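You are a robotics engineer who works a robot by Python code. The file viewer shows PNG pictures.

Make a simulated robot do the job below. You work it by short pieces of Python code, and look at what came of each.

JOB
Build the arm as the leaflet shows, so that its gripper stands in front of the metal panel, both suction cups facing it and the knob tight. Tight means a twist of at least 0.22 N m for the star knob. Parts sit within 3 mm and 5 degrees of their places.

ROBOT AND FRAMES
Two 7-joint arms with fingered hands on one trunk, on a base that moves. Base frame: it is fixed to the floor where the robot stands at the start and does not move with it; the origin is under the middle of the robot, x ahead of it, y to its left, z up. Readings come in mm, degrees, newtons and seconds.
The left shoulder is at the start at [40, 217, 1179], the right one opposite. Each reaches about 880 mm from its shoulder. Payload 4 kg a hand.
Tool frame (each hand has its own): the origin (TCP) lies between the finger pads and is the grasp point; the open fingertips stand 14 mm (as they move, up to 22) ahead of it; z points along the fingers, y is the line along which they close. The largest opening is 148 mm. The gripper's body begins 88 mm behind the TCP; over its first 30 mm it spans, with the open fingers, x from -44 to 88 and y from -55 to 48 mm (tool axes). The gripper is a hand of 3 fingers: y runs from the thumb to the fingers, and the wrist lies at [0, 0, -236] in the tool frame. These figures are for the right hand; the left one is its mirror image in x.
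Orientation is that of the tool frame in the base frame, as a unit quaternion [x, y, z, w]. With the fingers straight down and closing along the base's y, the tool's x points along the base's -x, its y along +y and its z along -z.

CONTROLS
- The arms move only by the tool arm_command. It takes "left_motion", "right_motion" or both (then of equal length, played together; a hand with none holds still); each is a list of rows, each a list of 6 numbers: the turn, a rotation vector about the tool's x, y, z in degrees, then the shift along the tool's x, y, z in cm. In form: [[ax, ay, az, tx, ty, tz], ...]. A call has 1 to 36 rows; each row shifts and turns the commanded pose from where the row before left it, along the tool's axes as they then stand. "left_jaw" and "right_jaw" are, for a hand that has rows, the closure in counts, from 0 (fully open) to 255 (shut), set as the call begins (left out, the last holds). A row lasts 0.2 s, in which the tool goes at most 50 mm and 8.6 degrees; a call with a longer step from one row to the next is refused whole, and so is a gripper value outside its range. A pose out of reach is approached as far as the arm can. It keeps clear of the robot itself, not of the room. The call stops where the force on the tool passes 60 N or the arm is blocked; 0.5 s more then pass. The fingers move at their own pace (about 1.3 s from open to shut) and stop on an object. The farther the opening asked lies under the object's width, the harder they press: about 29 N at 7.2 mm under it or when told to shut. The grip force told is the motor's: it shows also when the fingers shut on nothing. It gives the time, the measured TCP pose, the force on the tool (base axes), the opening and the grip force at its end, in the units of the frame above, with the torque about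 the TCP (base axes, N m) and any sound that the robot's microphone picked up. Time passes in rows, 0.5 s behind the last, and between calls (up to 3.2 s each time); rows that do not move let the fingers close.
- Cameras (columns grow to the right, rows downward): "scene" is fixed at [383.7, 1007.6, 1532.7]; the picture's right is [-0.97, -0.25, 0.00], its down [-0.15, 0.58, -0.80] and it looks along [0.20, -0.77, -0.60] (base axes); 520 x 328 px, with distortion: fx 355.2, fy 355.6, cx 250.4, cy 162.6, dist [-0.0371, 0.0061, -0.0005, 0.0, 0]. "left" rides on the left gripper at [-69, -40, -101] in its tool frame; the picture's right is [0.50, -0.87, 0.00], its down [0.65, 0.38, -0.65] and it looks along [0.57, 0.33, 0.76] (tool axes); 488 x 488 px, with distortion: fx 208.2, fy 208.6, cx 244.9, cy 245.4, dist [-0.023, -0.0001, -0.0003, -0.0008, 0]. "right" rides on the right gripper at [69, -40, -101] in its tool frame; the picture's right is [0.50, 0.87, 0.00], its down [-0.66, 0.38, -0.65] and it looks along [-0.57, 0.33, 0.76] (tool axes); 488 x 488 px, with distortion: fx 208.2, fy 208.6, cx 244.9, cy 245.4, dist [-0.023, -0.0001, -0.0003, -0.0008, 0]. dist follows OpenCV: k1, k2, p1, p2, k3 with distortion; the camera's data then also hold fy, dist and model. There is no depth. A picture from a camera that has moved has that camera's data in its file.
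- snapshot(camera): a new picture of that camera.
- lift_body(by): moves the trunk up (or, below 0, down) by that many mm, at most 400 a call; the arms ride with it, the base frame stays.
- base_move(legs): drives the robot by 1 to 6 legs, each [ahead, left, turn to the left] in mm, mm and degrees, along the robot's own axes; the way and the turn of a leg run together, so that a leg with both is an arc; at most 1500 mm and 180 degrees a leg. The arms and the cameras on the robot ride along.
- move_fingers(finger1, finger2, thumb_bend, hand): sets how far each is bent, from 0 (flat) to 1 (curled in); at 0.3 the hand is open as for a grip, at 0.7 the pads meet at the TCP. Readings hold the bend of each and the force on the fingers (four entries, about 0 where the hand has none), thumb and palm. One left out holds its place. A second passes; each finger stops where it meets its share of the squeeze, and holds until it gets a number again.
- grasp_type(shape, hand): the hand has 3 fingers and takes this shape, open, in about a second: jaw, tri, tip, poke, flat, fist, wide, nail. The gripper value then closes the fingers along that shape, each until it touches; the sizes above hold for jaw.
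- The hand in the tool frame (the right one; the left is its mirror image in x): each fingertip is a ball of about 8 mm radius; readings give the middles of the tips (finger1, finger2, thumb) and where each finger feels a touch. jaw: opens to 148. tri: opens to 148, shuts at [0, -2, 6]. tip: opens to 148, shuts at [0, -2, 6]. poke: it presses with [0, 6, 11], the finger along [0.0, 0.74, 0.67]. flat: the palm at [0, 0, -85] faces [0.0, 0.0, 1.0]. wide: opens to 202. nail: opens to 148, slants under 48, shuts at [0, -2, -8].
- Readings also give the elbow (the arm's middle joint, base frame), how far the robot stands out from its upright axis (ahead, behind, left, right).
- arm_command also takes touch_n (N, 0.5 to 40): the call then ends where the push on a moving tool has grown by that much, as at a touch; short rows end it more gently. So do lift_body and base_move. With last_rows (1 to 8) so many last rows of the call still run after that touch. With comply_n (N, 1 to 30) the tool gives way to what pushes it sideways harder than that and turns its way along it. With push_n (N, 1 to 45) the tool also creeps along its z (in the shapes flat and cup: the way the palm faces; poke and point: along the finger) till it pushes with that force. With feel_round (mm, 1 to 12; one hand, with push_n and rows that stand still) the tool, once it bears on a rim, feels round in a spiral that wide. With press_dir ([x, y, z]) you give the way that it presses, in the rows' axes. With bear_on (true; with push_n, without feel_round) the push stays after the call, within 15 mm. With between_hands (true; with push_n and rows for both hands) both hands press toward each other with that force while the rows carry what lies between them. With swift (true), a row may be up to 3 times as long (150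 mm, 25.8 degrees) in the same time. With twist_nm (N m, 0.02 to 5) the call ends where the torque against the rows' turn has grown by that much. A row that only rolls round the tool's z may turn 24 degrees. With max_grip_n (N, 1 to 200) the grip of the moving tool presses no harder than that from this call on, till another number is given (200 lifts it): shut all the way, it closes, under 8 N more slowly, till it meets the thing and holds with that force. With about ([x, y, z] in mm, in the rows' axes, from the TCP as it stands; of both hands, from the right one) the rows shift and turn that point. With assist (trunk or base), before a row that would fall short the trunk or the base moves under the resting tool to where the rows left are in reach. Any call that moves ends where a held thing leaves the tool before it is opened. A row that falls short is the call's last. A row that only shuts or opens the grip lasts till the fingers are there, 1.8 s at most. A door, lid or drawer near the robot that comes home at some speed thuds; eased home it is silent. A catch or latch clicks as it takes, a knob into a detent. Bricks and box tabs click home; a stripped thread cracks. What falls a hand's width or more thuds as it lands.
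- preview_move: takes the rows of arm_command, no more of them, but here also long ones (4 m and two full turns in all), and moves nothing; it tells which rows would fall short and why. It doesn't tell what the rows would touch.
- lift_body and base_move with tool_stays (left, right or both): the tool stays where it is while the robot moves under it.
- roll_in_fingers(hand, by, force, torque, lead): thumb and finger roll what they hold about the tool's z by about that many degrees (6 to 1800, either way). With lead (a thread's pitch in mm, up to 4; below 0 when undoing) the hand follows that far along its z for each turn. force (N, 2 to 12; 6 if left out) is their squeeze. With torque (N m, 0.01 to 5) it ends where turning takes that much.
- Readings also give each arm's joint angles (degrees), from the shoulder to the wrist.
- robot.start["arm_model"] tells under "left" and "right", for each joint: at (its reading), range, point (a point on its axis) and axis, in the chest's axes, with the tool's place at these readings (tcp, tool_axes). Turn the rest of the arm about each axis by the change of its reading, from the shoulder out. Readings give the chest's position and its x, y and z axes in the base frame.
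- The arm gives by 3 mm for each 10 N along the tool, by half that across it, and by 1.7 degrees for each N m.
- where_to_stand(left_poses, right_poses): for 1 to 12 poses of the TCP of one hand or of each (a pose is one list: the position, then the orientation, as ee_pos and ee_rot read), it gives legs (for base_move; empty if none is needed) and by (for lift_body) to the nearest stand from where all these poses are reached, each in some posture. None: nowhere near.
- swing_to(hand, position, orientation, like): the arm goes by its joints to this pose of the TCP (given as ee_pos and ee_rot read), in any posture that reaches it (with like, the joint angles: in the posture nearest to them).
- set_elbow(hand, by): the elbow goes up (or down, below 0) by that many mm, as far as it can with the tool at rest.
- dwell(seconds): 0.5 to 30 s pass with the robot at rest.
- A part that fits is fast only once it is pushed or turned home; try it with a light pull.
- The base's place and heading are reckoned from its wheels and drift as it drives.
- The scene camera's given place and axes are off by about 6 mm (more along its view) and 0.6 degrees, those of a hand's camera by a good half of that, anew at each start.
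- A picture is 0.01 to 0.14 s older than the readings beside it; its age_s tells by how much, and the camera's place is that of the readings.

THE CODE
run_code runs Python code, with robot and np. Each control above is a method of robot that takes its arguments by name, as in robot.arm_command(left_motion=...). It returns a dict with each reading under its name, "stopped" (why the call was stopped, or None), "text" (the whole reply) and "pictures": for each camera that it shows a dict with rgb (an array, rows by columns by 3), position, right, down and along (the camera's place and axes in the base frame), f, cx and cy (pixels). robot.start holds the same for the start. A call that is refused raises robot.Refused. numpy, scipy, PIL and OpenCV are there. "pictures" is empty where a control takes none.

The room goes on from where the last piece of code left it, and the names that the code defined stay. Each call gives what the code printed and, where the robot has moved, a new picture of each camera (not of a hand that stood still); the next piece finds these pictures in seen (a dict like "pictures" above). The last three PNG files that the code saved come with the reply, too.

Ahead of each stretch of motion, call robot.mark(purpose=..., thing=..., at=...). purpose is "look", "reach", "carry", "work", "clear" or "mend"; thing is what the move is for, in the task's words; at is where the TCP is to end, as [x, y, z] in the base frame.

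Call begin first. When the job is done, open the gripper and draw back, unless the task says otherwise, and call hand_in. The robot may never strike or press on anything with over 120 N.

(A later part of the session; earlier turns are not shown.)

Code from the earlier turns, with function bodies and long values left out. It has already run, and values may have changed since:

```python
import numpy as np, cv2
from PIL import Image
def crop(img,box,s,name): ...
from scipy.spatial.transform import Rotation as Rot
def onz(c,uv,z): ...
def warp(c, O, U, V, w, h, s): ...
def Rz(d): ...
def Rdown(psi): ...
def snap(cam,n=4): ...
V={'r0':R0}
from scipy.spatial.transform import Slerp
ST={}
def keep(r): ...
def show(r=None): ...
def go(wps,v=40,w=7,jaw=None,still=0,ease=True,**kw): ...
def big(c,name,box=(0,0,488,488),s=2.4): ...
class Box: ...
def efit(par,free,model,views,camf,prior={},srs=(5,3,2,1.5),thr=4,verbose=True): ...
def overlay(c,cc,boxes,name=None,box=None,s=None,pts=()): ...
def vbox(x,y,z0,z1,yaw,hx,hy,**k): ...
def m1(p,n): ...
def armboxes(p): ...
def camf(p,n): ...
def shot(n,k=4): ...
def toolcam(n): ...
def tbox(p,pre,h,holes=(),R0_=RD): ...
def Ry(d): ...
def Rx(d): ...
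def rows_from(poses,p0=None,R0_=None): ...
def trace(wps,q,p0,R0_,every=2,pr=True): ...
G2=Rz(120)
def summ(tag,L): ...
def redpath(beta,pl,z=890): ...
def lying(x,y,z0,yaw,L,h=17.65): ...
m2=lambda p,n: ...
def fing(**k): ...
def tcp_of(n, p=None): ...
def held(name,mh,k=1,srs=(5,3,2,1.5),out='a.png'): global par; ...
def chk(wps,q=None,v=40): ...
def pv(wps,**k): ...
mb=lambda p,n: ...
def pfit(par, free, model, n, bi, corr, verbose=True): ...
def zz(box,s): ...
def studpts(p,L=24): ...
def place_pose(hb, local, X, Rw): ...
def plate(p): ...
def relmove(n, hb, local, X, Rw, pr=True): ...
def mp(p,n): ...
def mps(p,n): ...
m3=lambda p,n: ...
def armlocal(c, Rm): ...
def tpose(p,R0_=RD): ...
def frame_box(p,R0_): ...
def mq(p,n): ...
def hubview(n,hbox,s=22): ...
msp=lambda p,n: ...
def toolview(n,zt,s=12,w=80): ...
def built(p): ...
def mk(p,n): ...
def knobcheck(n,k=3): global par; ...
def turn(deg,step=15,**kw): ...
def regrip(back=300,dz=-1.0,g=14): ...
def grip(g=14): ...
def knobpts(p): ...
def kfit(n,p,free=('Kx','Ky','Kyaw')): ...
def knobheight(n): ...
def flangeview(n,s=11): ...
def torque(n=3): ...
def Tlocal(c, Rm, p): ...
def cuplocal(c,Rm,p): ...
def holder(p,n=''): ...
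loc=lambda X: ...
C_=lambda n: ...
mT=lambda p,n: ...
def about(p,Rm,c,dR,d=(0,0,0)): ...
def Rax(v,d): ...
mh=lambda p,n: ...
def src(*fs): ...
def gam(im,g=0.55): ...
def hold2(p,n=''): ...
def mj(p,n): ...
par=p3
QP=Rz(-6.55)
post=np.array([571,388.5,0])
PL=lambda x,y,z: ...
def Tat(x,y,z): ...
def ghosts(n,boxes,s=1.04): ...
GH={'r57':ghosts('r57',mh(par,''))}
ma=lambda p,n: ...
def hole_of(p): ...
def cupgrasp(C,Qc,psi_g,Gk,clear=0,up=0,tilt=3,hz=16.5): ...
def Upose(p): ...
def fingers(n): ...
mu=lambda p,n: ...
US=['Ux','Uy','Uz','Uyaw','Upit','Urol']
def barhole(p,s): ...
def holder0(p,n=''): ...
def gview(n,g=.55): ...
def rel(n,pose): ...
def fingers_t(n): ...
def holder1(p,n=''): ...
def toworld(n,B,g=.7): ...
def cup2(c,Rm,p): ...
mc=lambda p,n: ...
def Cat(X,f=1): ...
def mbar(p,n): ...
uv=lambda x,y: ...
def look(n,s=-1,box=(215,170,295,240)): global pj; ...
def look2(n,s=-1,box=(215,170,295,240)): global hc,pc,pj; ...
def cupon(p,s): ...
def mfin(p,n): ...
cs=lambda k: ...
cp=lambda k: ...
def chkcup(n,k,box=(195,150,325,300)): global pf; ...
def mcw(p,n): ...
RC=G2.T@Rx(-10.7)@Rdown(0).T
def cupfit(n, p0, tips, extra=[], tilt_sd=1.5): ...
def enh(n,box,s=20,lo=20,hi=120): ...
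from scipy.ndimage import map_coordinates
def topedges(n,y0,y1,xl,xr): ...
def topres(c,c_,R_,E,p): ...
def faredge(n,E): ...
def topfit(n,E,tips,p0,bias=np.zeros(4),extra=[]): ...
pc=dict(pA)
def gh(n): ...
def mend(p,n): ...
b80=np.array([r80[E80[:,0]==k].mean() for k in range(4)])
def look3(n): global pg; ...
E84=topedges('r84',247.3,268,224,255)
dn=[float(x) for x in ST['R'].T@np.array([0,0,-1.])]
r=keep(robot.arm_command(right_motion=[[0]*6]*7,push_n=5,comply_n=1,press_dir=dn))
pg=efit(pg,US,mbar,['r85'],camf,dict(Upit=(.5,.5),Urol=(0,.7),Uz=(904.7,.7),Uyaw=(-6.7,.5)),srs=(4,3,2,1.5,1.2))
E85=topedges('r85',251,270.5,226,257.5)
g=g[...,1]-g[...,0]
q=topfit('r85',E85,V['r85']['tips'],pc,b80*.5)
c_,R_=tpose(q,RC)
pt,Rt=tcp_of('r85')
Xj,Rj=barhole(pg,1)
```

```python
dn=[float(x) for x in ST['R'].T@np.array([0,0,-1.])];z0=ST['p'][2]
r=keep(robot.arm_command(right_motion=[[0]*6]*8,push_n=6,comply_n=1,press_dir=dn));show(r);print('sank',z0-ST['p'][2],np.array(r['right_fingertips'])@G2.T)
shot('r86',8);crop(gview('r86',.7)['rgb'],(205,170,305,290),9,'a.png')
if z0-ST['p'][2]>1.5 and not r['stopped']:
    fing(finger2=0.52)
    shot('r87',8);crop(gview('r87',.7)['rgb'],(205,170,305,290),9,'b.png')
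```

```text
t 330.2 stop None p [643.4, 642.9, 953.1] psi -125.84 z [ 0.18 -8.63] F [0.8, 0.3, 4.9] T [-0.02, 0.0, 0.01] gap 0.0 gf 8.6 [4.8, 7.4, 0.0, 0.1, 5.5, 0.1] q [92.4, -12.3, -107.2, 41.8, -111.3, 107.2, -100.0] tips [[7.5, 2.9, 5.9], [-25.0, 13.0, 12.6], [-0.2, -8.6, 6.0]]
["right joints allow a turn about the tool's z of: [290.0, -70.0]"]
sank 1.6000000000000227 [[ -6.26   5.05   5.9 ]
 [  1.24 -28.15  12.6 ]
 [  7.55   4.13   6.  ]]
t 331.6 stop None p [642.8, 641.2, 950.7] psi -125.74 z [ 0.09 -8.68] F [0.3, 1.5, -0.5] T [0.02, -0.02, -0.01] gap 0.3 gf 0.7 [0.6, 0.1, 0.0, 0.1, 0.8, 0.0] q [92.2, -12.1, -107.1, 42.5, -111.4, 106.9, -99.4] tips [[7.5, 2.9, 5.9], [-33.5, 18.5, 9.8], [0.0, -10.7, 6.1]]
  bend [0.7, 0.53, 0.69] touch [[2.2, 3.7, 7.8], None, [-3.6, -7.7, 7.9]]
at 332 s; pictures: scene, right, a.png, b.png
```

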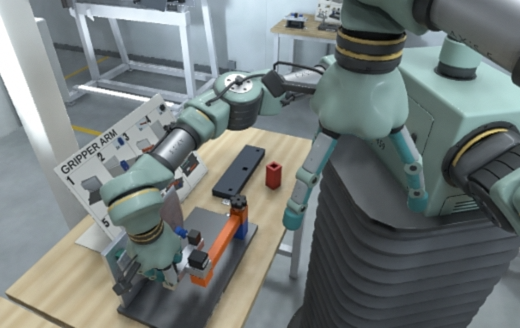

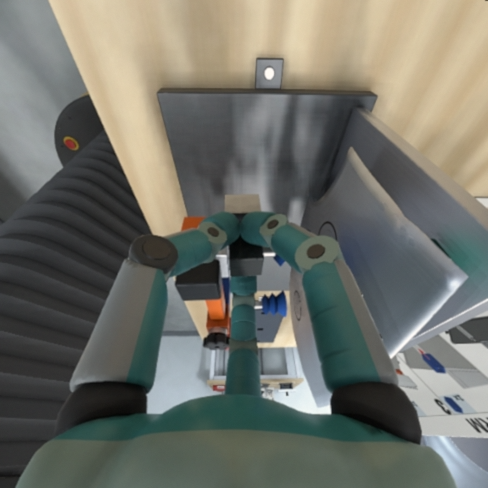

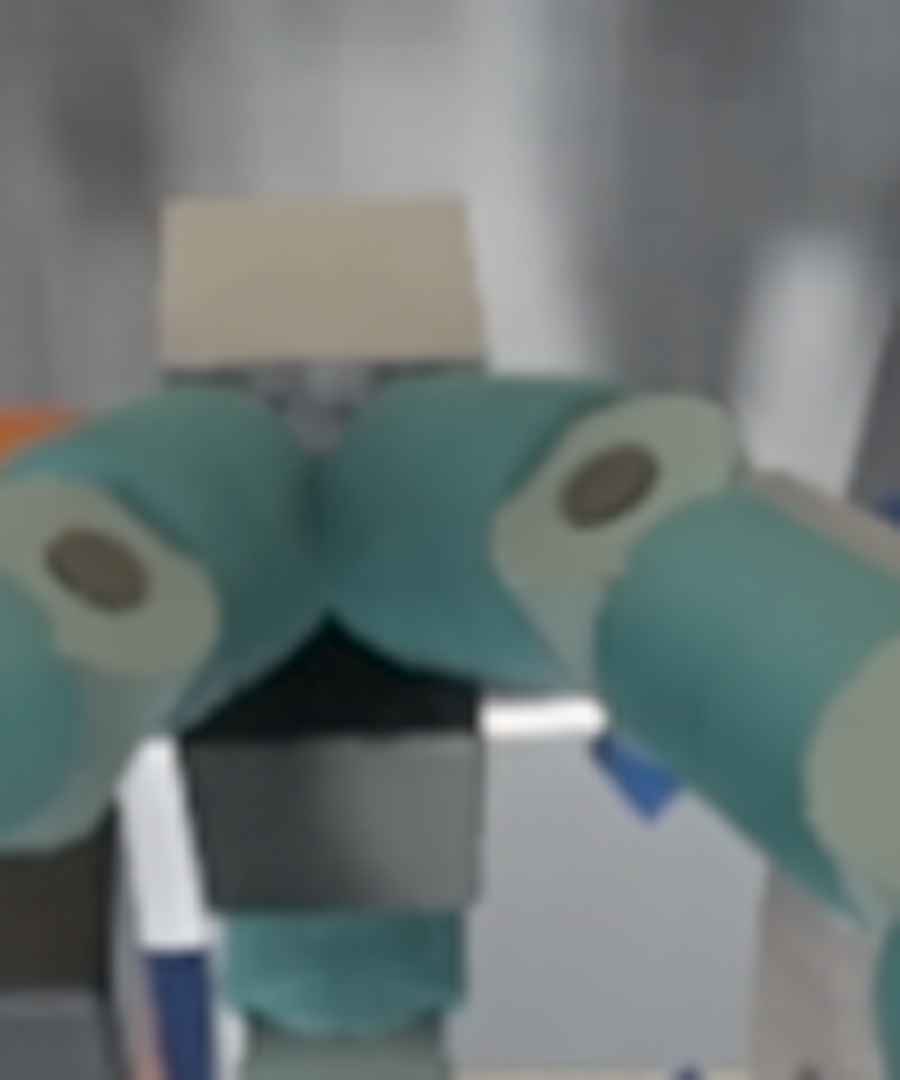

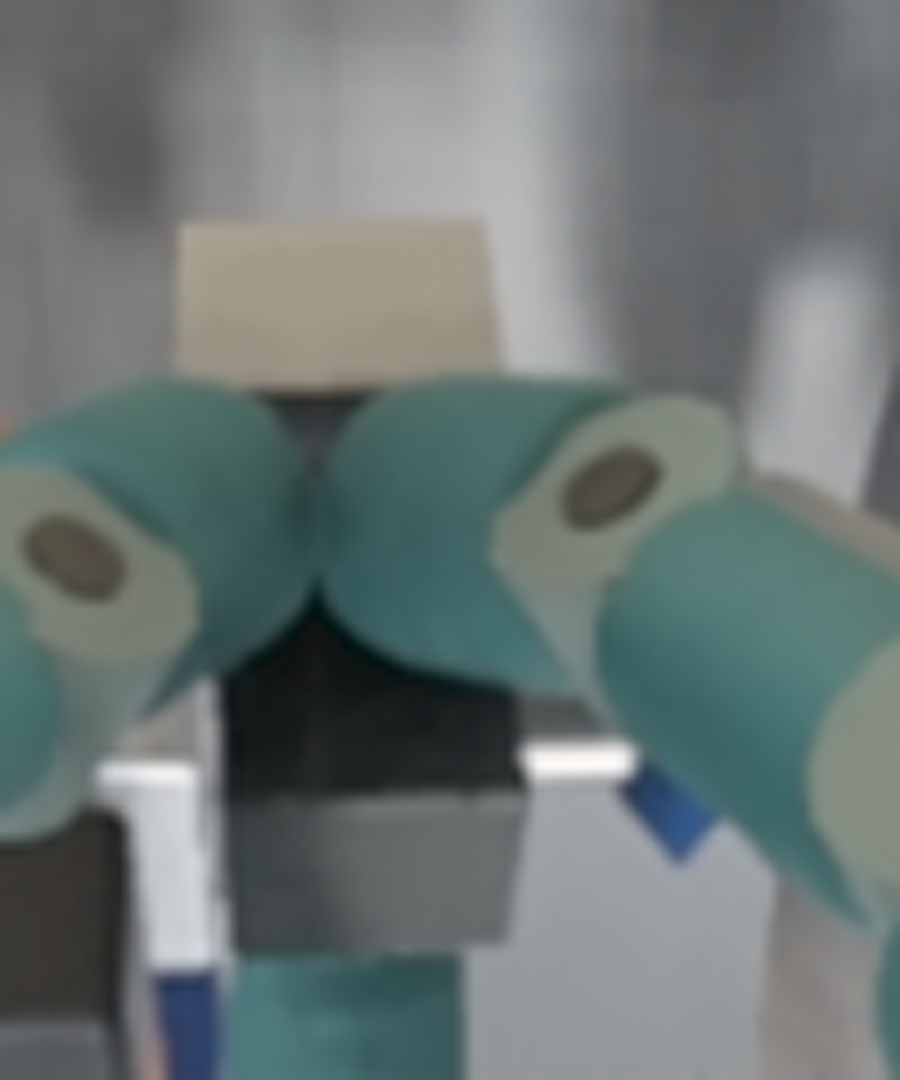

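```python
top=np.array([640.4,629.6,960.3]);tg=rel('r87',(top+[0,0,14+6],Rdown(-126)));print(tg[0],tcp_of('r87')[0])
p0=ST['p'].copy();R0_=ST['R'].copy();Rh=Slerp([0,1],Rot.from_matrix([R0_,tg[1]]))
r=go([(p0+[0.3,3,2],R0_),(p0+[0.3,3.5,12],R0_),(np.r_[p0[0],p0[1]+1,tg[0][2]-1],Rh(.35).as_matrix()),(tg[0]+[0,0,1],tg[1])],v=9,w=3,ease=False)
if not r['stopped']:
    shot('r88',6);V['r88g']=gview('r88');GH['r88g']=fingers('r88')
    for b in GH['r88g']: b.h=np.array(b.h)-1.5
    pf=dict(pg);pf.update(on=[-1,1],g0=0,g0yaw=0,g0pit=0,g0rol=0,g1=6.5,g1yaw=0,g1pit=0,g1rol=0,Cl=10.68,Cw=10.62,Ch=27.73)
    pf=efit(pf,US+cs('g1'),mfin,['r88g'],camf,dict(cp('g1'),Upit=(.5,.6),Urol=(0,.6),Uz=(904.7,.7),Uyaw=(-6.7,.5)),srs=(4,3,2,1.5,1.2),thr=3)
    overlay(V['r88g'],camf(pf,'r88g'),mfin(pf,'r88g'),'a.png',(195,160,315,290),8)
    cc_,Rc_=cupon(pf,1);top=cc_+Rc_[:,2]*pf['Ch'];pt,Rt=tcp_of('r88');print('top',top,'from tcp',top-pt)
```

```text
[642.23 627.58 979.73] [640.97 643.22 951.27]
t 332.6 stop stopped in row 3 (right hand): the held thing left the tool; the commanded pose is now the measured one p [643.6, 645.6, 955.9] psi -125.74 z [ 0.09 -8.68] F [-0.1, 0.1, -0.1] T [0.0, 0.0, 0.03] gap 0.0 gf 0.1 [0.0, 0.1, 0.0, 0.1, 0.1, 0.1] q [92.7, -13.0, -107.4, 40.7, -110.9, 107.6, -100.8] tips [[7.5, 4.4, 6.1], [-35.1, 20.2, 6.8], [-0.2, -7.6, 5.8]]
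["right joints allow a turn about the tool's z of: [290.0, -70.0]", 'stopped in row 3 (right hand): the held thing left the tool; the commanded pose is now the measured one']
at 333 s; pictures: scene, right
```

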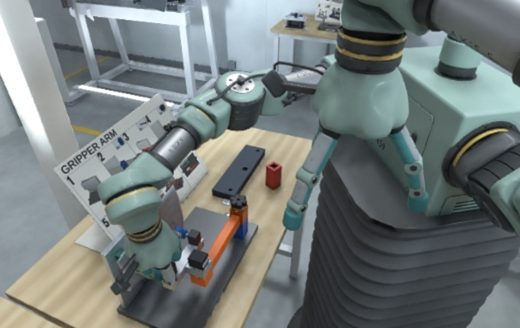

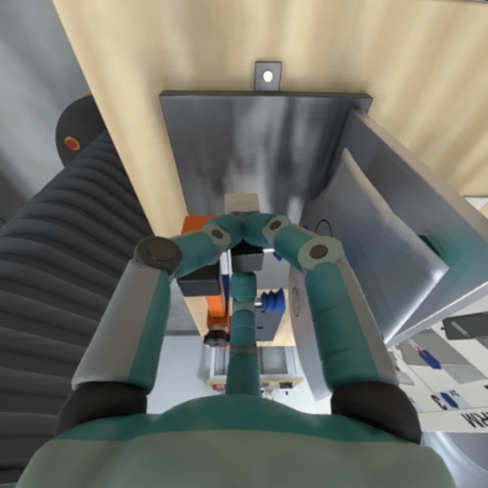

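```python
p0=ST['p'].copy();R0_=ST['R'].copy();Rh=Slerp([0,1],Rot.from_matrix([R0_,tg[1]]))
r=go([(p0+[0,-.5,10],R0_),(np.r_[p0[0]-.5,p0[1]-3.5,tg[0][2]-1],Rh(.35).as_matrix()),(tg[0]+[0,0,1],tg[1])],v=9,w=3,ease=False,still=1)
if not r['stopped']:
    shot('r88',6);V['r88g']=gview('r88');GH['r88g']=fingers('r88')
    for b in GH['r88g']: b.h=np.array(b.h)-1.5
    pf=dict(pg);pf.update(on=[-1,1],g0=0,g0yaw=0,g0pit=0,g0rol=0,g1=6.5,g1yaw=0,g1pit=0,g1rol=0,Cl=10.68,Cw=10.62,Ch=27.73)
    pf=efit(pf,US+cs('g1'),mfin,['r88g'],camf,dict(cp('g1'),Upit=(.5,.6),Urol=(0,.6),Uz=(904.7,.7),Uyaw=(-6.7,.5)),srs=(4,3,2,1.5,1.2),thr=3)
    overlay(V['r88g'],camf(pf,'r88g'),mfin(pf,'r88g'),'a.png',(195,160,315,290),8)
    cc_,Rc_=cupon(pf,1);top=cc_+Rc_[:,2]*pf['Ch'];pt,Rt=tcp_of('r88');print('top',top,'from tcp',top-pt)
```

```text
t 334.3 stop None p [640.1, 625.0, 981.2] psi -126.10 z [0. 0.] F [-0.2, -0.3, 1.0] T [-0.02, 0.01, -0.01] gap 0.0 gf 0.0 [0.2, 0.0, 0.0, 0.0, 0.0, 0.0] q [95.0, 0.4, -100.3, 64.7, -111.9, 99.3, -85.4] tips [[7.5, 4.4, 6.1], [-34.8, 19.2, 5.6], [-0.2, -7.6, 5.8]]
["right joints allow a turn about the tool's z of: [280.0, -80.0]"]
Ux=592.89(0.23)  Uy=584.08(0.32)  Uz=904.51(0.49)  Uyaw=-6.83(0.14)  Upit=3.39(0.51)  Urol=0.93(0.40)  g1=8.82(0.43)  g1yaw=0.08(0.49)  g1pit=0.81(0.79)  g1rol=0.54(0.51)
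{'r88g': (74, 0.19)}
top [642.23 626.96 961.11] from tcp [  2.93   1.   -21.38]
at 334 s; pictures: scene, right, a.png
```

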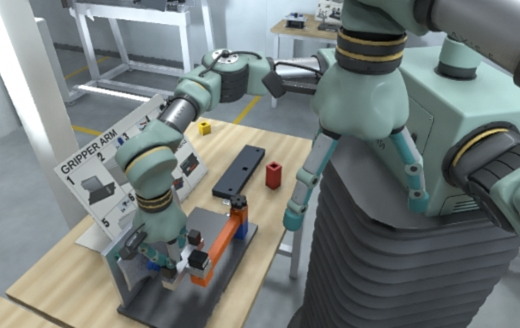

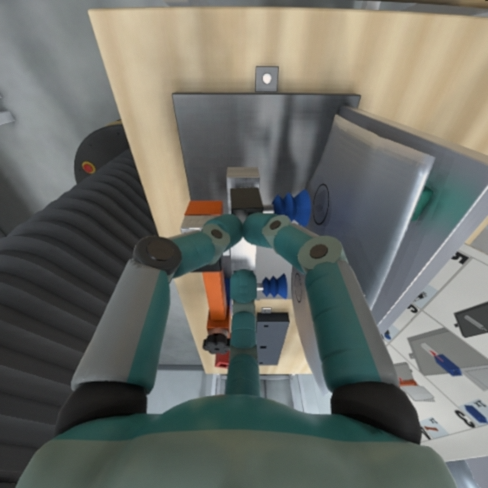

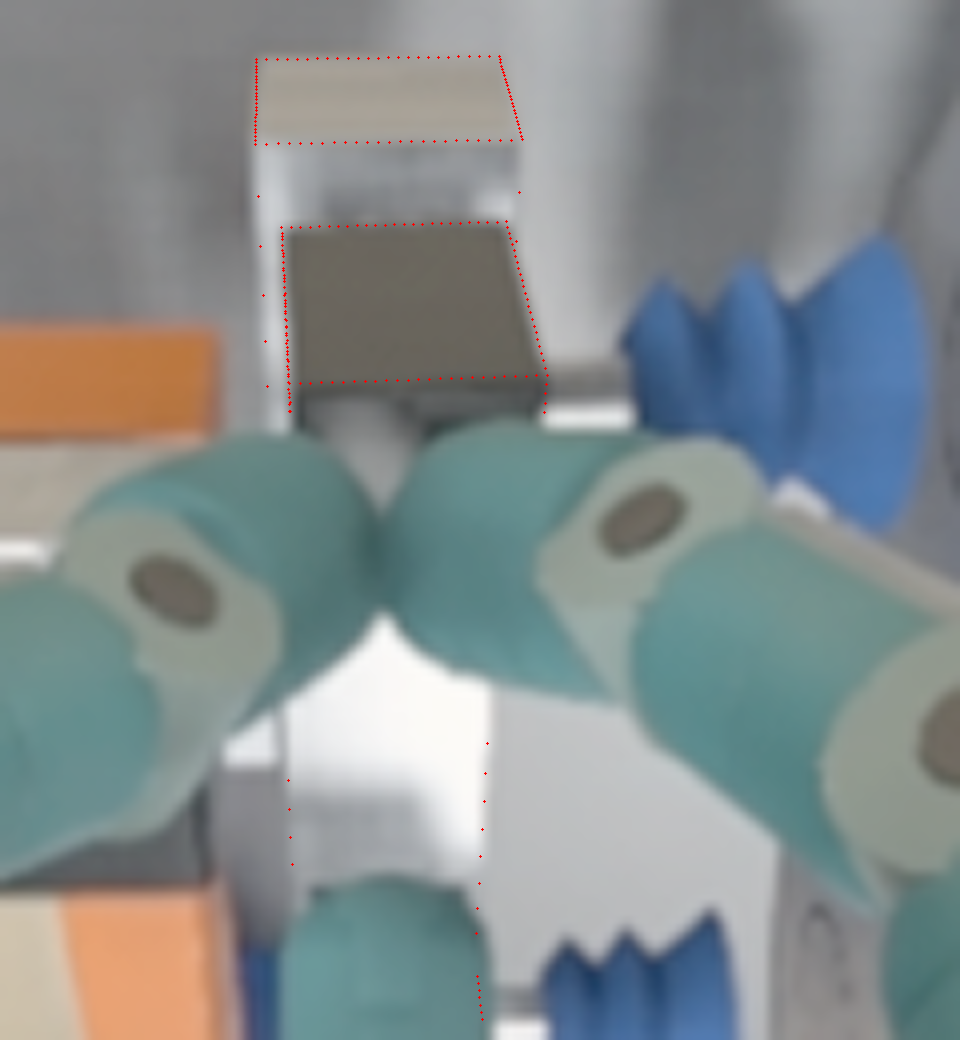

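```python
fing(finger1=0.70,finger2=0.70,thumb_bend=0.70)
p0=ST['p'].copy()
r=go([(p0+[1.8,1.2,-3],ST['R']),(p0+[2,1.3,-12],ST['R'])],v=3,w=2,touch_n=3,ease=False);print(r.get('right_touch'))
if r['stopped'] and 'force' in r['stopped']:
    z0=ST['p'][2]
    r=keep(robot.arm_command(right_motion=[[0]*6]*12,push_n=15,comply_n=4));show(r);print(r.get('right_touch'),z0-ST['p'][2])
shot('r89',6);V['r89g']=gview('r89');GH['r89g']=fingers('r89')
for b in GH['r89g']: b.h=np.array(b.h)-1.5
crop(V['r89g']['rgb'],(175,160,325,310),7,'a.png')
V['s89']=snap('scene',4);crop(gam(V['s89']['rgb'],.7),(130,205,230,305),10,'c.png')
```

```text
t 335.4 stop None p [640.4, 624.6, 981.3] psi -126.25 z [0.1  0.05] F [-0.6, 0.3, 0.6] T [-0.02, 0.01, 0.02] gap 0.0 gf 0.0 [0.1, 0.0, 0.0, 0.0, 0.0, 0.1] q [95.0, 0.4, -100.3, 64.7, -111.9, 99.4, -85.5] tips [[7.5, 4.4, 6.1], [-10.5, 6.1, 7.2], [-0.2, -7.6, 5.8]]
  bend [0.7, 0.67, 0.7] touch None
t 337.0 stop stopped in row 5 (right hand): the force on the tool changed by as much as was asked; the commanded pose now lies on the row's line, as far along as the tool got p [643.7, 627.7, 976.3] psi -126.00 z [0.1  0.05] F [-0.8, 0.7, 2.9] T [0.02, -0.01, 0.01] gap 0.0 gf 1.4 [0.0, 0.0, 0.1, 0.0, 2.9, 0.1] q [94.4, -0.1, -100.6, 63.2, -111.8, 98.9, -86.2] tips [[8.3, 4.0, 6.2], [-8.1, 5.7, 6.5], [-0.5, -8.8, 7.0]]
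["right joints allow a turn about the tool's z of: [280.0, -80.0]", "stopped in row 5 (right hand): the force on the tool changed by as much as was asked; the commanded pose now lies on the row's line, as far along as the tool got"]
[None, None, [2.1, -8.3, 13.6]]
t 340.0 stop None p [642.8, 628.5, 967.0] psi -126.00 z [0.05 0.41] F [-1.2, 1.7, 14.1] T [0.05, 0.1, -0.03] gap 0.0 gf 9.2 [2.4, 5.5, 0.0, 0.0, 9.9, 0.0] q [93.3, -0.2, -100.7, 62.6, -112.0, 97.8, -86.1] tips [[6.9, 4.7, 6.4], [-6.8, 4.5, 6.6], [-0.5, -8.4, 6.4]]
["right joints allow a turn about the tool's z of: [280.0, -80.0]", 'heard: snap']
[[6.2, 0.3, 11.3], [-7.0, 0.2, 12.4], [-2.6, -7.9, 12.8]] 9.299999999999955
at 340 s; pictures: scene, right, a.png, c.png
```

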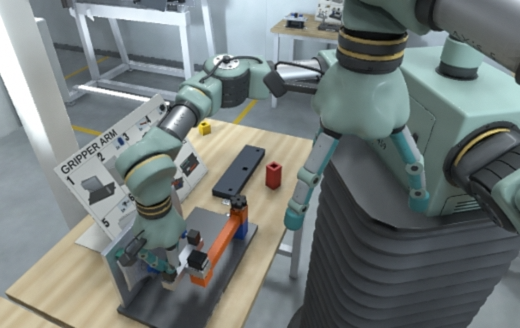

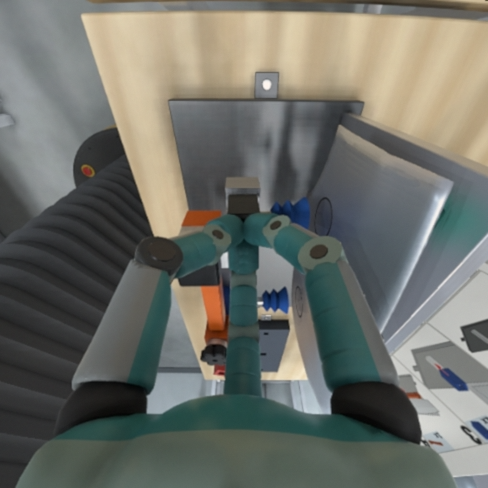

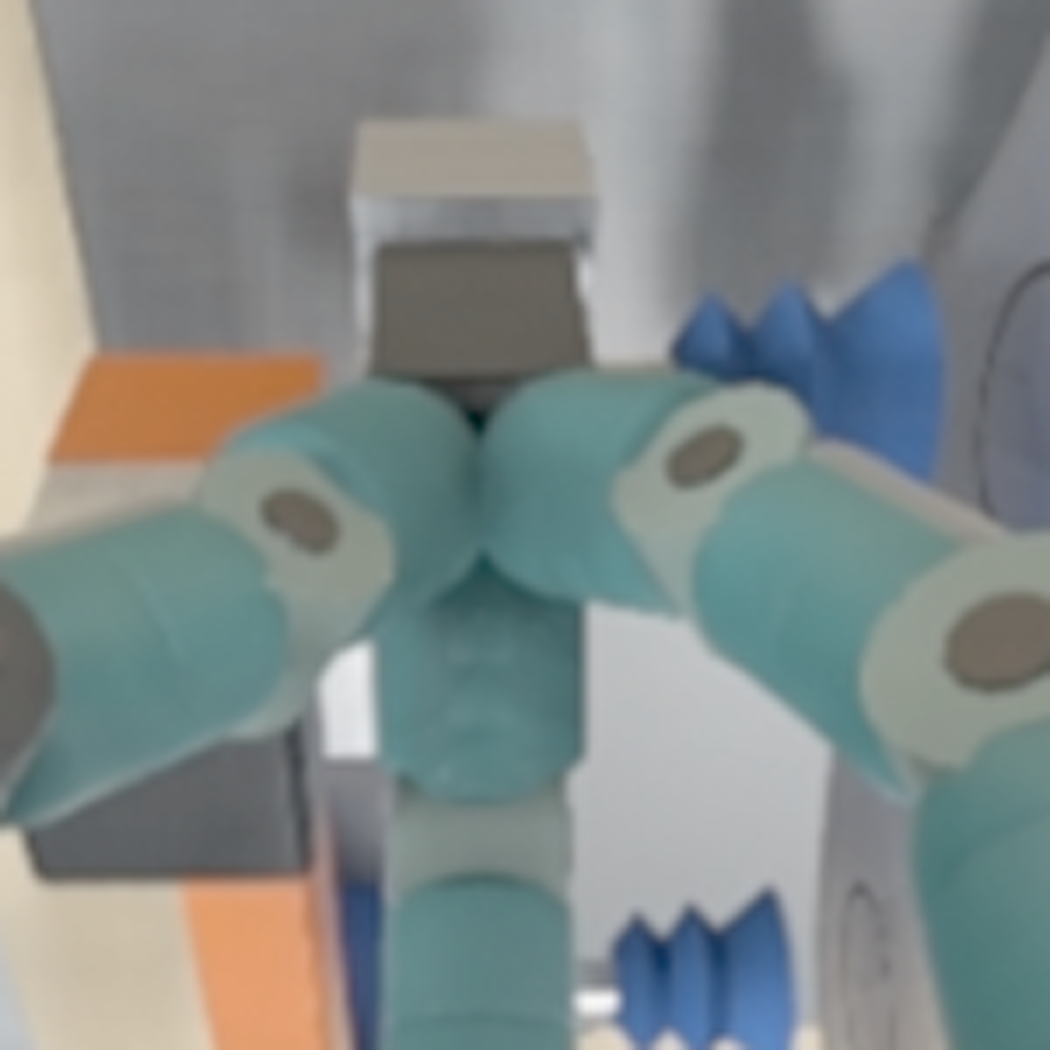

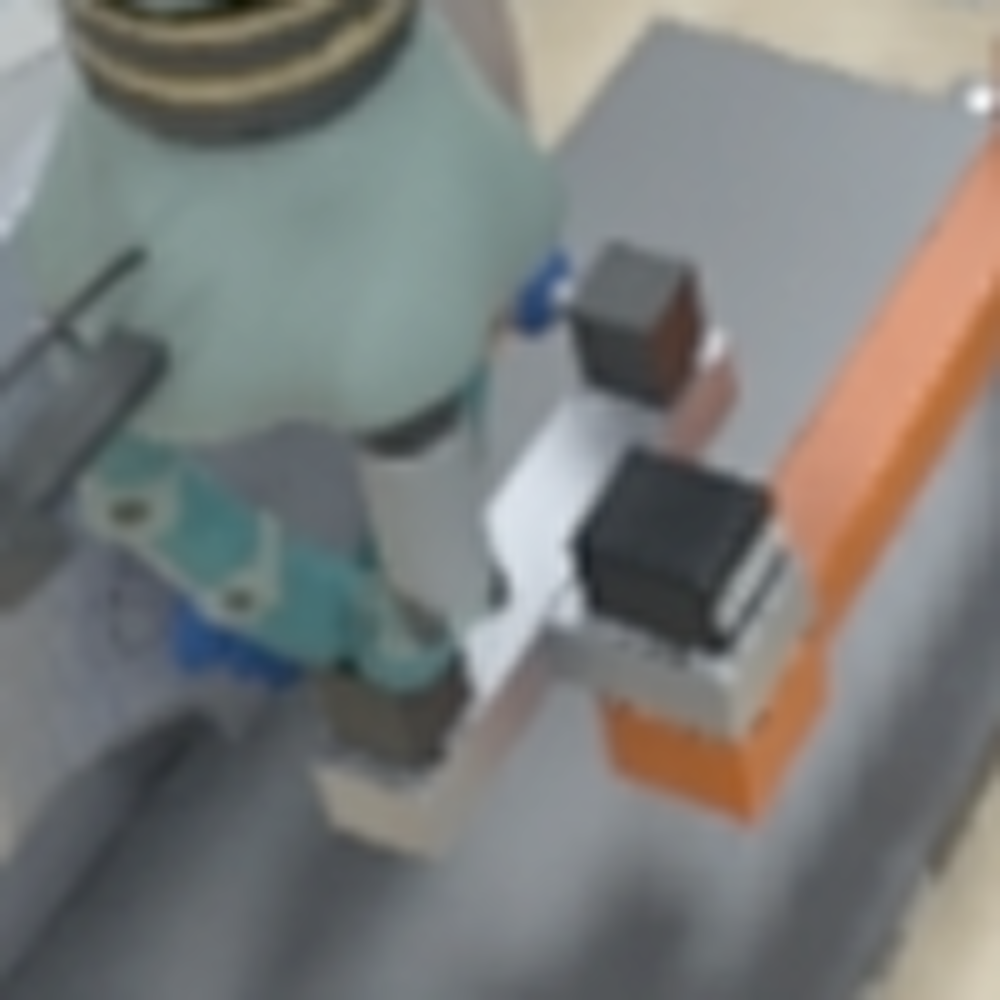

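```python
end=PL(-15,262,1045)
robot.mark(purpose='clear',thing='second suction cup',at=[float(x) for x in end])
r=go([(ST['p']+[0,0,22],ST['R'])],v=8,w=3,ease=False)
if r['stopped'] and 'left the tool' not in r['stopped']: raise SystemExit
p0=ST['p'].copy();R0_=ST['R'].copy()
r=go([(np.r_[p0[0]-2,p0[1],988],R0_),(PL(15,252,1010),R0_)],v=16,w=3,ease=False)
r=go([(end,R0_)],v=12,w=3,jaw=0,still=3)
shot('r90',8);V['r90g']=gview('r90');big(V['r90'],'a.png')
V['s90']=snap('scene',6);crop(gam(V['s90']['rgb'],.8),(100,130,300,328),5,'c.png')
```

```text
t 341.1 stop stopped in row 3 (right hand): the held thing left the tool; the commanded pose is now the measured one p [643.3, 626.9, 971.0] psi -126.25 z [0.1  0.31] F [0.4, -0.2, -0.1] T [0.03, 0.0, -0.03] gap 0.2 gf 0.1 [0.0, 0.1, 0.0, 0.1, 0.0, 0.1] q [93.9, 0.1, -100.8, 63.4, -111.6, 98.0, -85.8] tips [[7.5, 5.7, 5.5], [-8.3, 4.6, 6.3], [-0.5, -9.0, 5.8]]
["right joints allow a turn about the tool's z of: [280.0, -80.0]", 'stopped in row 3 (right hand): the held thing left the tool; the commanded pose is now the measured one']
t 343.0 stop None p [614.5, 638.0, 1008.8] psi -126.25 z [0.1  0.31] F [-1.2, 1.1, 0.3] T [0.0, 0.01, 0.0] gap 0.2 gf 0.0 [0.0, 0.0, 0.0, 0.0, 0.1, 0.0] q [98.0, -1.2, -99.5, 66.8, -110.2, 100.9, -82.6] tips [[7.9, 3.9, 6.1], [-8.3, 4.6, 6.3], [-0.5, -9.0, 5.8]]
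["right joints allow a turn about the tool's z of: [280.0, -90.0]"]
t 344.9 stop None p [585.7, 650.8, 1045.1] psi -126.25 z [0.1  0.31] F [-0.6, -0.2, -0.8] T [0.0, -0.01, -0.01] gap 147.1 gf 0.0 [0.1, 0.1, 0.0, 0.0, 0.0, 0.0] q [101.8, -3.7, -98.1, 67.7, -108.5, 103.8, -80.6] tips [[71.3, 41.2, 5.3], [-71.1, 40.8, 6.1], [0.7, -81.9, 5.7]]
["right joints allow a turn about the tool's z of: [270.0, -90.0]"]
at 345 s; pictures: scene, right, a.png, c.png
```

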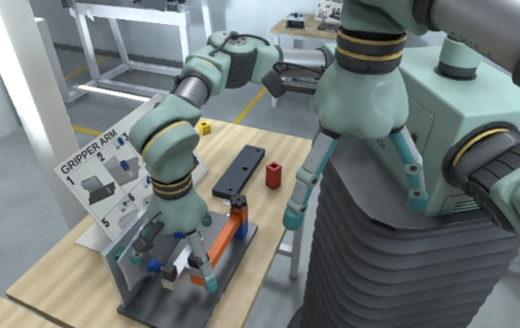

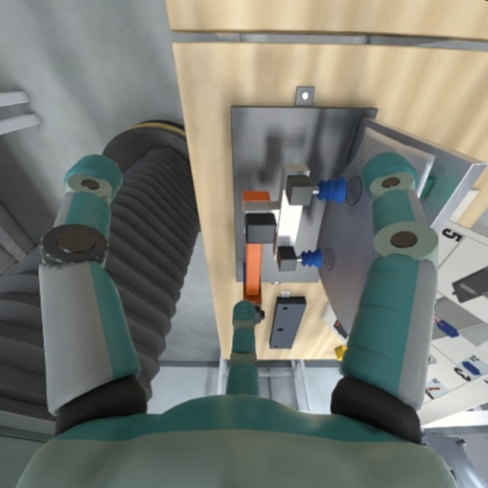

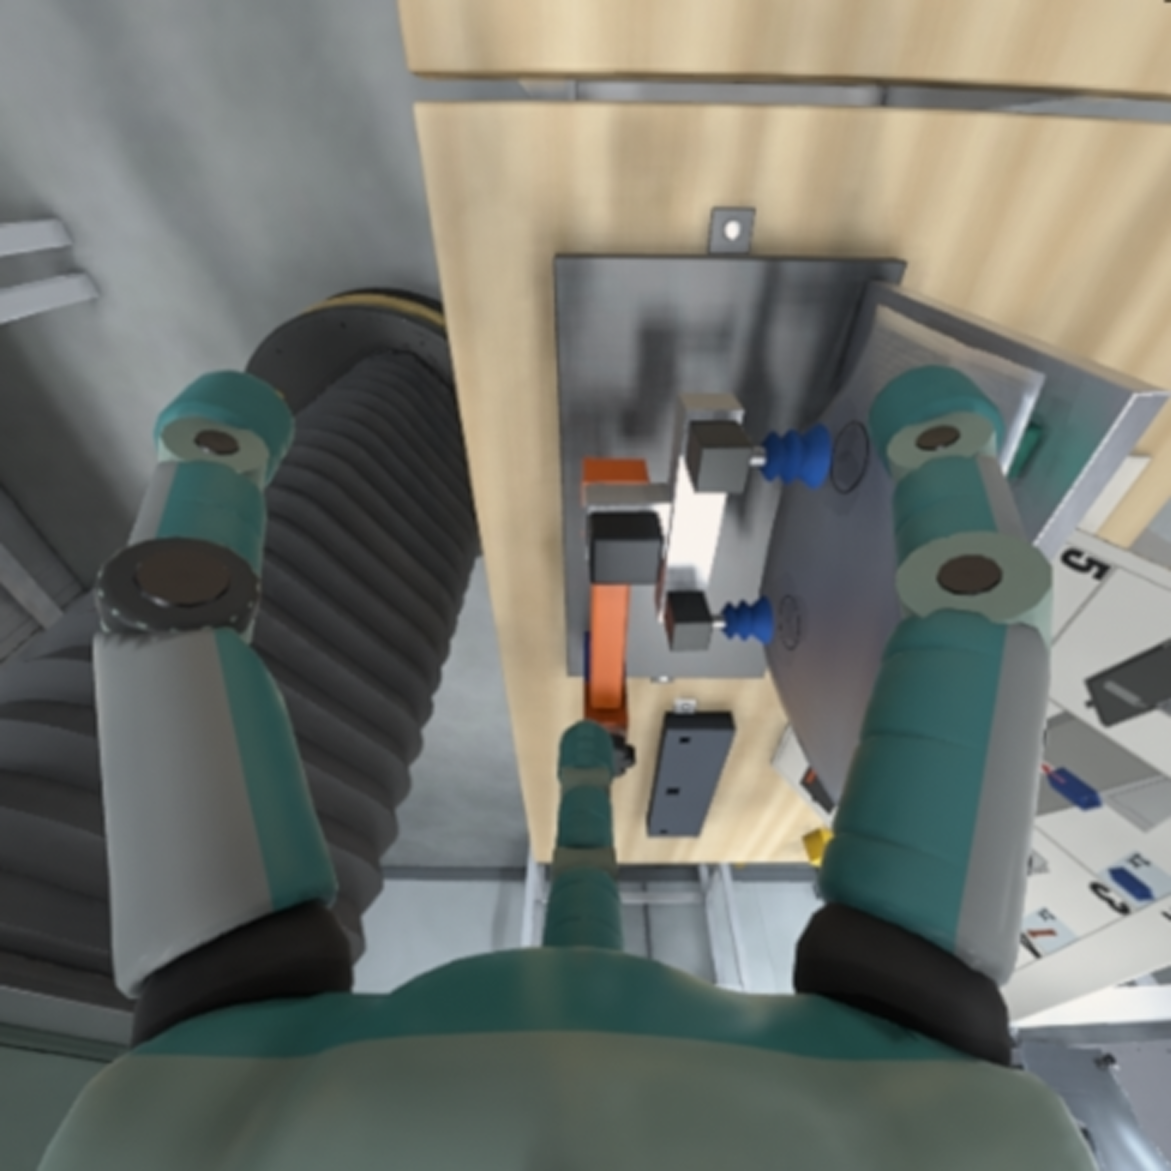

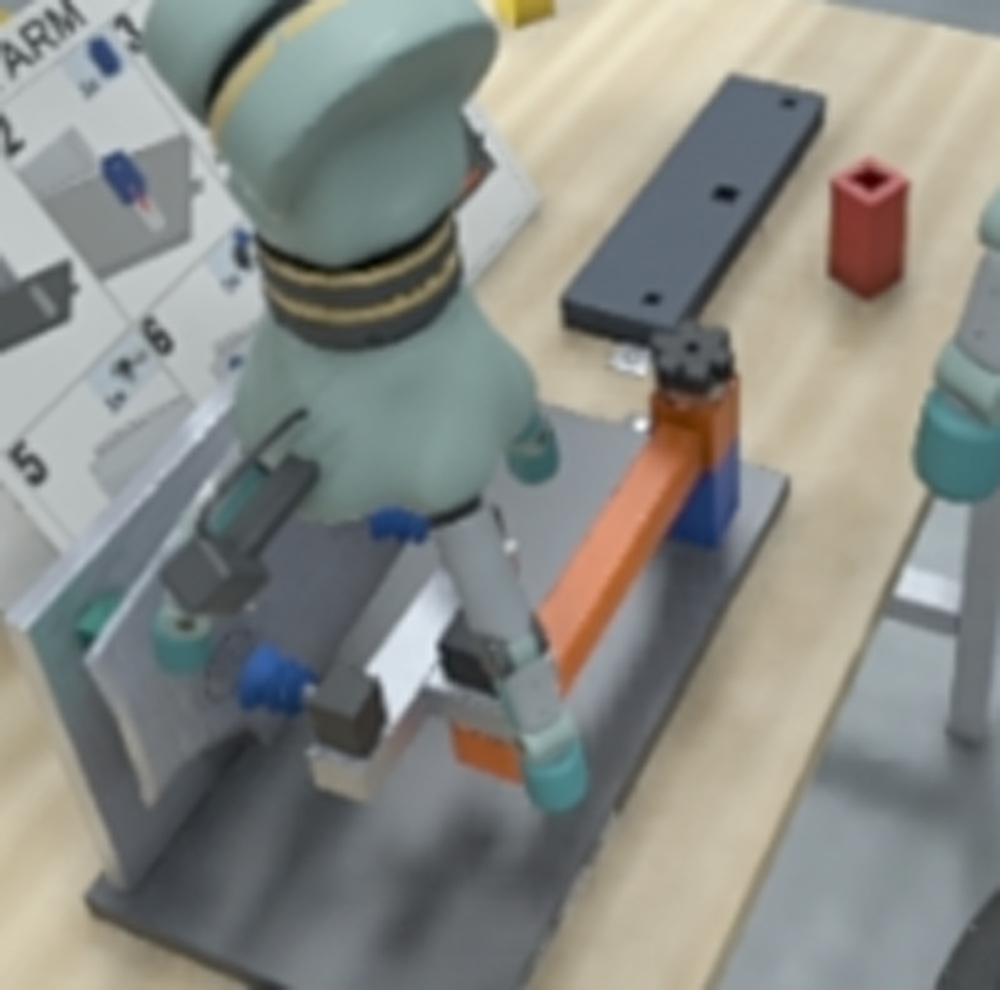

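```python
GH['r90g']=fingers('r90')
def mall(p,n):
    B=Tlocal(*Upose(p),p);A=built(p);Qp=Rz(p['Pyaw']);pc_=np.array([p['Px'],p['Py'],0])
    L=[B[1],B[0],Box(B[2].c,B[2].R,np.array(B[2].h)+2,ghost=True),A[1],A[2]]
    for s in (-1,1): L+=cuplocal(*cupon(p,s),p)
    L+=[vbox(p['Px'],p['Py'],p['pz']-p['pth'],p['pz'],p['Pyaw'],p['phx'],p['phy'])]
    return L+GH.get(n,[])
pz_=dict(pf);cP=post+QP@[par['pcx'],par['pcy'],0]
pz_.update(g0=0,g1=0,g1yaw=0,g1pit=0,g1rol=0,Upit=2,Urol=0,Ux=594,Uy=584.5,Bx=570,By=386,Bz=876.8,Byaw=263.1,Bpit=0,Px=cP[0]-1,Py=cP[1]-2,Pyaw=-6.55)
pz_=efit(pz_,US+cs('g0')+cs('g1')+['Bx','By','Bz','Byaw','Px','Py','Pyaw'],mall,['r90g'],camf,dict(cp('g0'),**cp('g1'),Bz=(876.8,1),Byaw=(263.1,.6),Uz=(904.7,1.5)),srs=(4,3,2,1.5,1.2),thr=3)
overlay(V['r90g'],camf(pz_,'r90g'),mall(pz_,'r90g'),'a.png',(225,150,365,300),7)
H,_=hole_of(pz_);print('hub hole',H,'T peg - hole',np.array([pz_['Ux'],pz_['Uy'],pz_['Uz']])-H,'arm yaw - plate yaw',pz_['Byaw']-270-pz_['Pyaw'])
ims=[]
for n in ('r52','r57','r66','r76'):
    ims.append(gam(warp(camf(par,n),(571-35,387+35,942),(1,0,0),(0,-1,0),70,70,5),.6))
for n in ('s56','s90'):
    ims.append(cv2.resize(gam(V[n]['rgb'][188:212,227:251],.6),(350,350),interpolation=cv2.INTER_CUBIC))
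Image.fromarray(np.vstack([np.hstack(ims[:3]),np.hstack(ims[3:])])).save('b.png')
crop(V['r90g']['rgb'],(225,150,365,300),7,'c.png')
```

```text
Ux=594.53(0.19)  Uy=584.41(0.66)  Uz=905.35(0.77)  Uyaw=-6.45(0.22)  Upit=3.58(0.50)  Urol=5.37(0.67)  g0=4.53(0.93)  g0yaw=0.65(0.86)  g0pit=-1.50(0.99)  g0rol=-6.40(1.69)  g1=-8.31(0.81)  g1yaw=-0.00(0.59)  g1pit=0.43(0.69)  g1rol=-3.17(0.91)  Bx=569.38(0.31)  By=386.38(0.43)  Bz=876.82(0.61)  Byaw=262.56(0.15)  Px=650.51(0.19)  Py=507.51(0.17)  Pyaw=-6.65(0.08)
{'r90g': (258, 0.37)}
hub hole [595.27 584.7  904.12] T peg - hole [-0.75 -0.29  1.23] arm yaw - plate yaw -0.7902588646714479
at 345 s; pictures: a.png, b.png, c.png
```

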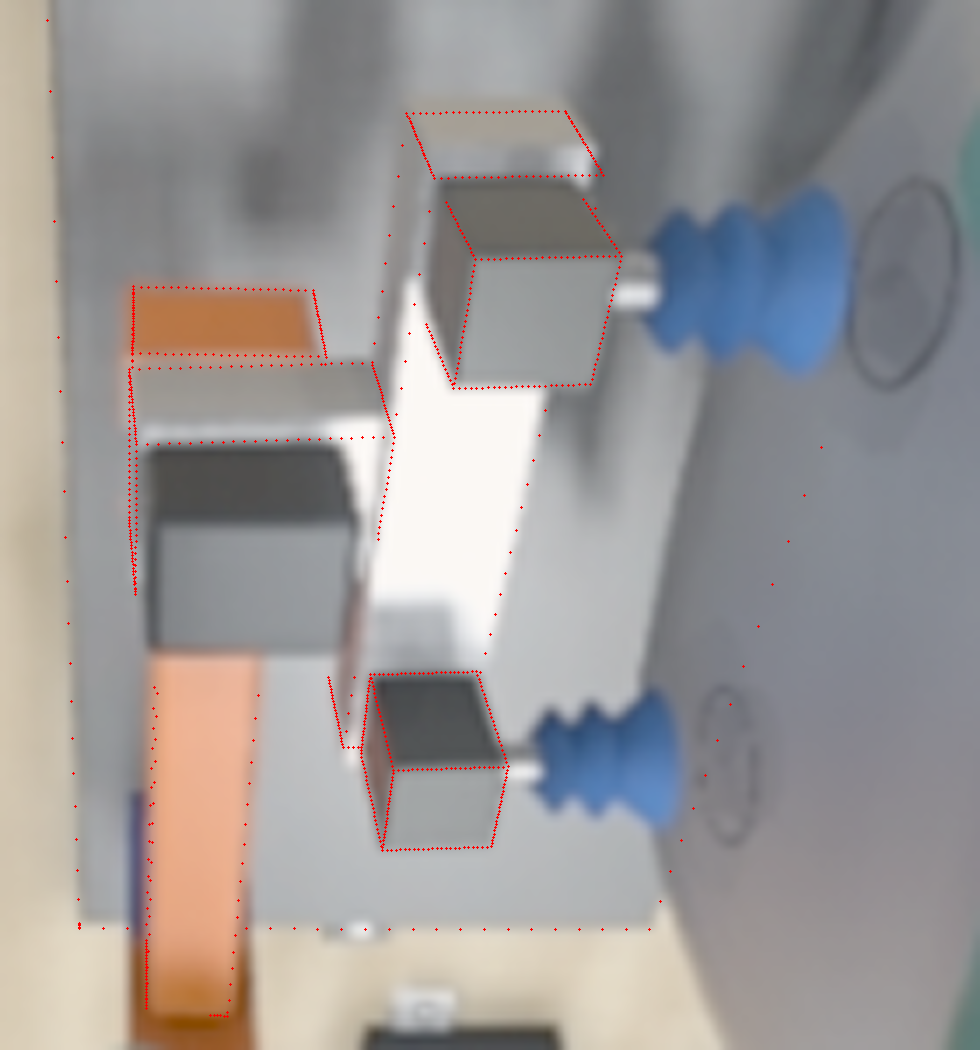

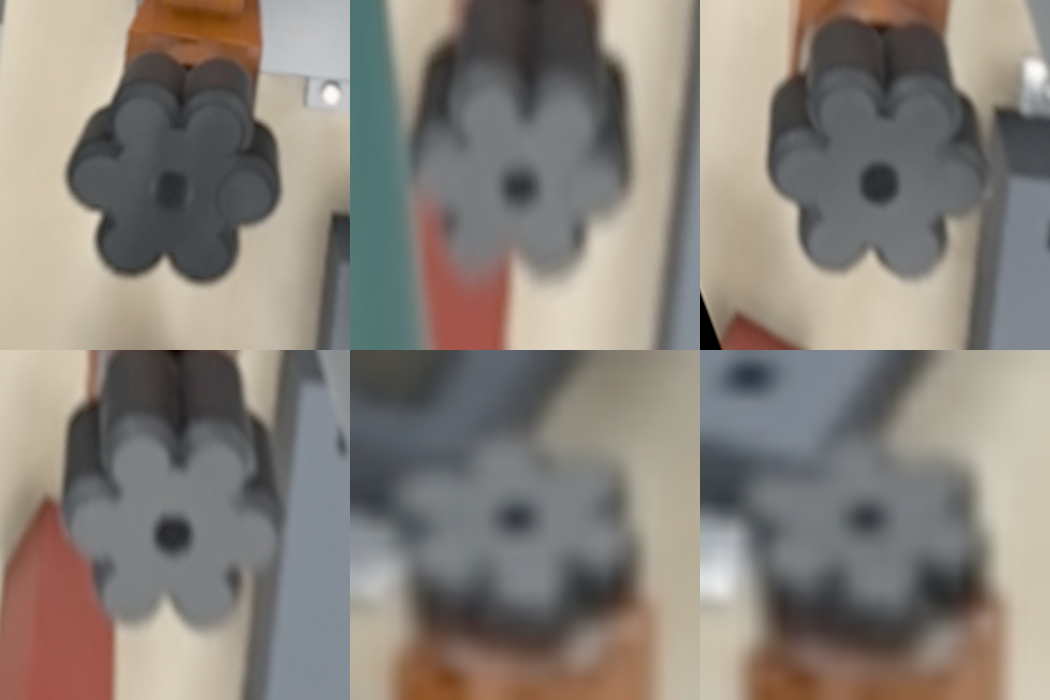

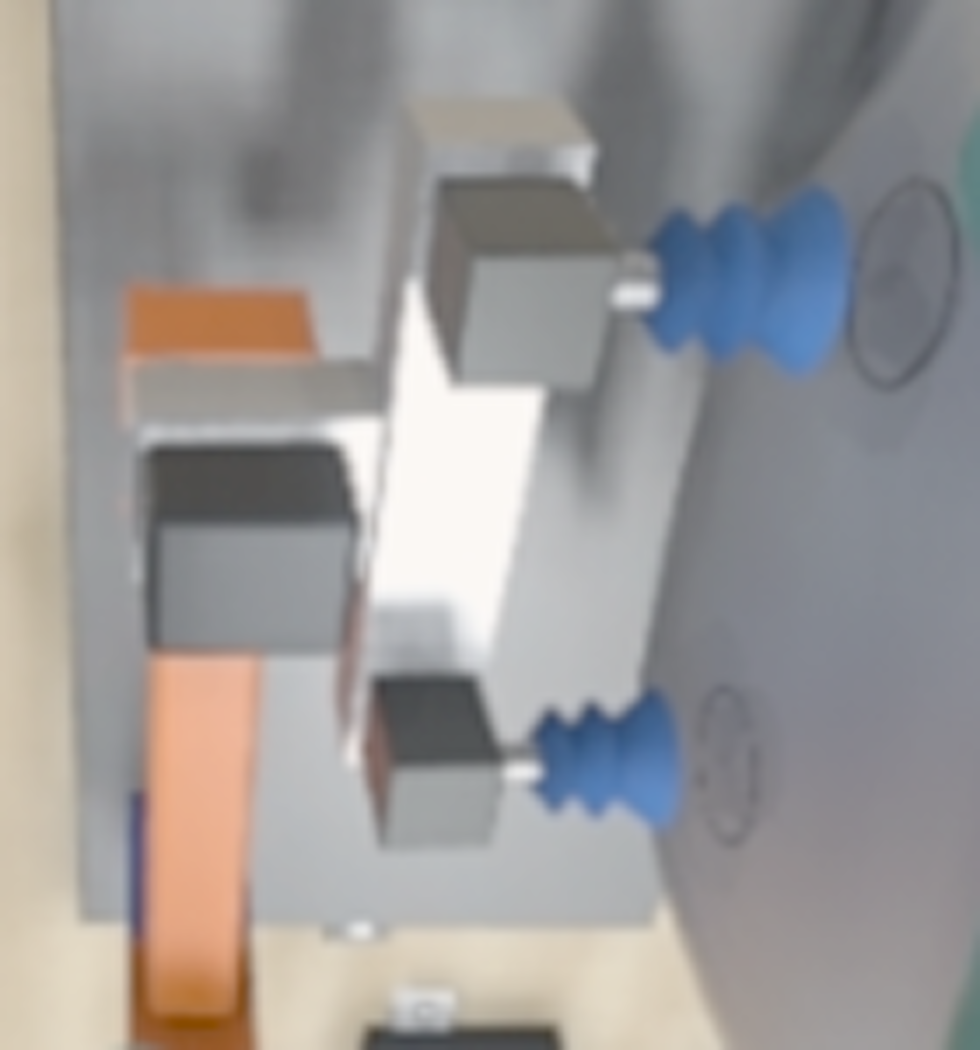

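```python
def mplate(p): return [vbox(p['Px'],p['Py'],p['pz']-p['pth'],p['pz'],p['Pyaw'],p['phx'],p['phy'])]
PANEL=Box(PL(130,195,920),QP,(33,115,105),ghost=True)
def marm(p,n):
    c=np.array([p['Bx'],p['By'],p['Bz']]);A=built(p)
    G=[Box(b.c,b.R,np.array(b.h)+1.5,ghost=True) for b in Tlocal(*Upose(pf0),pf0)+cuplocal(*cupon(pf0,1),pf0)+cuplocal(*cupon(pf0,-1),pf0)] if int(n[1:3])>=57 else []
    return A+mplate(p)+G+[PANEL,vbox(571,387,918,944,0,22,22,ghost=True)]+GH.get(n,[])
pf0=dict(pz_);pf0.update(Ux=594.6,Uy=584.8,Uz=905,Upit=1.5,Urol=0,g0=0,g1=0,g0rol=0,g1rol=0,g0pit=0,g1pit=0)
base=dict(pz_);base.update(Bx=570.3,By=386.2,Bz=876.8,Byaw=263.1,Bpit=0,Brol=0)
R_={}
for n in ('r52','r61','r66','r73','r77','r83','r88','r89','r90'):
    GH[n]=fingers(n);q=dict(base)
    for i in range(6): q[n+'_%d'%i]=0
    q=efit(q,['Bx','By','Bz','Byaw','Px','Py','Pyaw'],marm,[n],camf,{'Bz':(876.8,.8)},srs=(5,4,3,2,1.5),thr=4,verbose=False);R_[n]=q
    Qp=Rz(q['Pyaw']);o=np.array([q['Px'],q['Py'],0])
    a=Qp.T@(np.array([q['Bx'],q['By'],q['Bz']])-o);b=Qp.T@(hole_of(q)[0]-o)
    print(n,'plate yaw %.2f arm-plate %.2f'%(q['Pyaw'],q['Byaw']-270-q['Pyaw']),'big hub',a,'small hub',b)
overlay(V['r90'],camf(R_['r90'],'r90'),marm(R_['r90'],'r90'),'a.png',(215,90,395,330),4.5)
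q=dict(pf0);q.update(Px=R_['r90']['Px'],Py=R_['r90']['Py'],Pyaw=R_['r90']['Pyaw'],Uy=585.5,Upit=3)
mT=lambda p,n:mfin(p,n)
q=efit(q,US+cs('g0')+cs('g1'),mT,['r90g'],camf,dict(g0=(0,1.5),g1=(0,1.5),g0yaw=(0,.5),g1yaw=(0,.5),g0pit=(0,.5),g1pit=(0,.5),g0rol=(0,.5),g1rol=(0,.5),Uz=(905.3,.7),Urol=(0,1)),srs=(2.2,1.8,1.5,1.2),thr=3)
overlay(V['r90g'],camf(q,'r90g'),mT(q,'r90g'),'b.png',(225,150,365,300),7);pT=q
```

```text
r52 plate yaw -9.04 arm-plate 1.49 big hub [ -61.93 -134.86  873.16] small hub [-67.14  65.08 900.46]
r61 plate yaw -6.58 arm-plate -0.28 big hub [ -65.04 -128.55  876.84] small hub [-64.07  71.45 904.14]
r66 plate yaw -6.56 arm-plate -0.21 big hub [ -65.05 -128.99  876.49] small hub [-64.31  71.01 903.79]
r73 plate yaw -6.51 arm-plate -0.18 big hub [ -65.18 -128.44  876.87] small hub [-64.57  71.56 904.17]
r77 plate yaw -6.57 arm-plate 0.32 big hub [ -64.16 -128.6   876.83] small hub [-65.29  71.4  904.13]
r83 plate yaw -6.31 arm-plate -0.25 big hub [ -66.35 -128.98  876.95] small hub [-65.47  71.01 904.25]
r88 plate yaw -6.55 arm-plate -0.09 big hub [ -65.5  -129.27  876.75] small hub [-65.18  70.73 904.05]
r89 plate yaw -6.35 arm-plate -0.28 big hub [ -66.18 -128.35  876.67] small hub [-65.19  71.65 903.97]
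r90 plate yaw -6.59 arm-plate -0.16 big hub [ -65.5  -129.15  877.12] small hub [-64.93  70.84 904.42]
Ux=594.85(0.21)  Uy=584.86(0.38)  Uz=904.46(0.87)  Uyaw=-6.72(0.14)  Upit=1.19(0.35)  Urol=-0.11(0.42)  g0=1.13(0.68)  g0yaw=0.19(0.41)  g0pit=0.07(0.33)  g0rol=-0.34(0.59)  g1=0.57(0.54)  g1yaw=0.05(0.32)  g1pit=-0.01(0.31)  g1rol=0.97(0.68)
{'r90g': (121, 0.21)}
at 345 s; pictures: a.png, b.png
```

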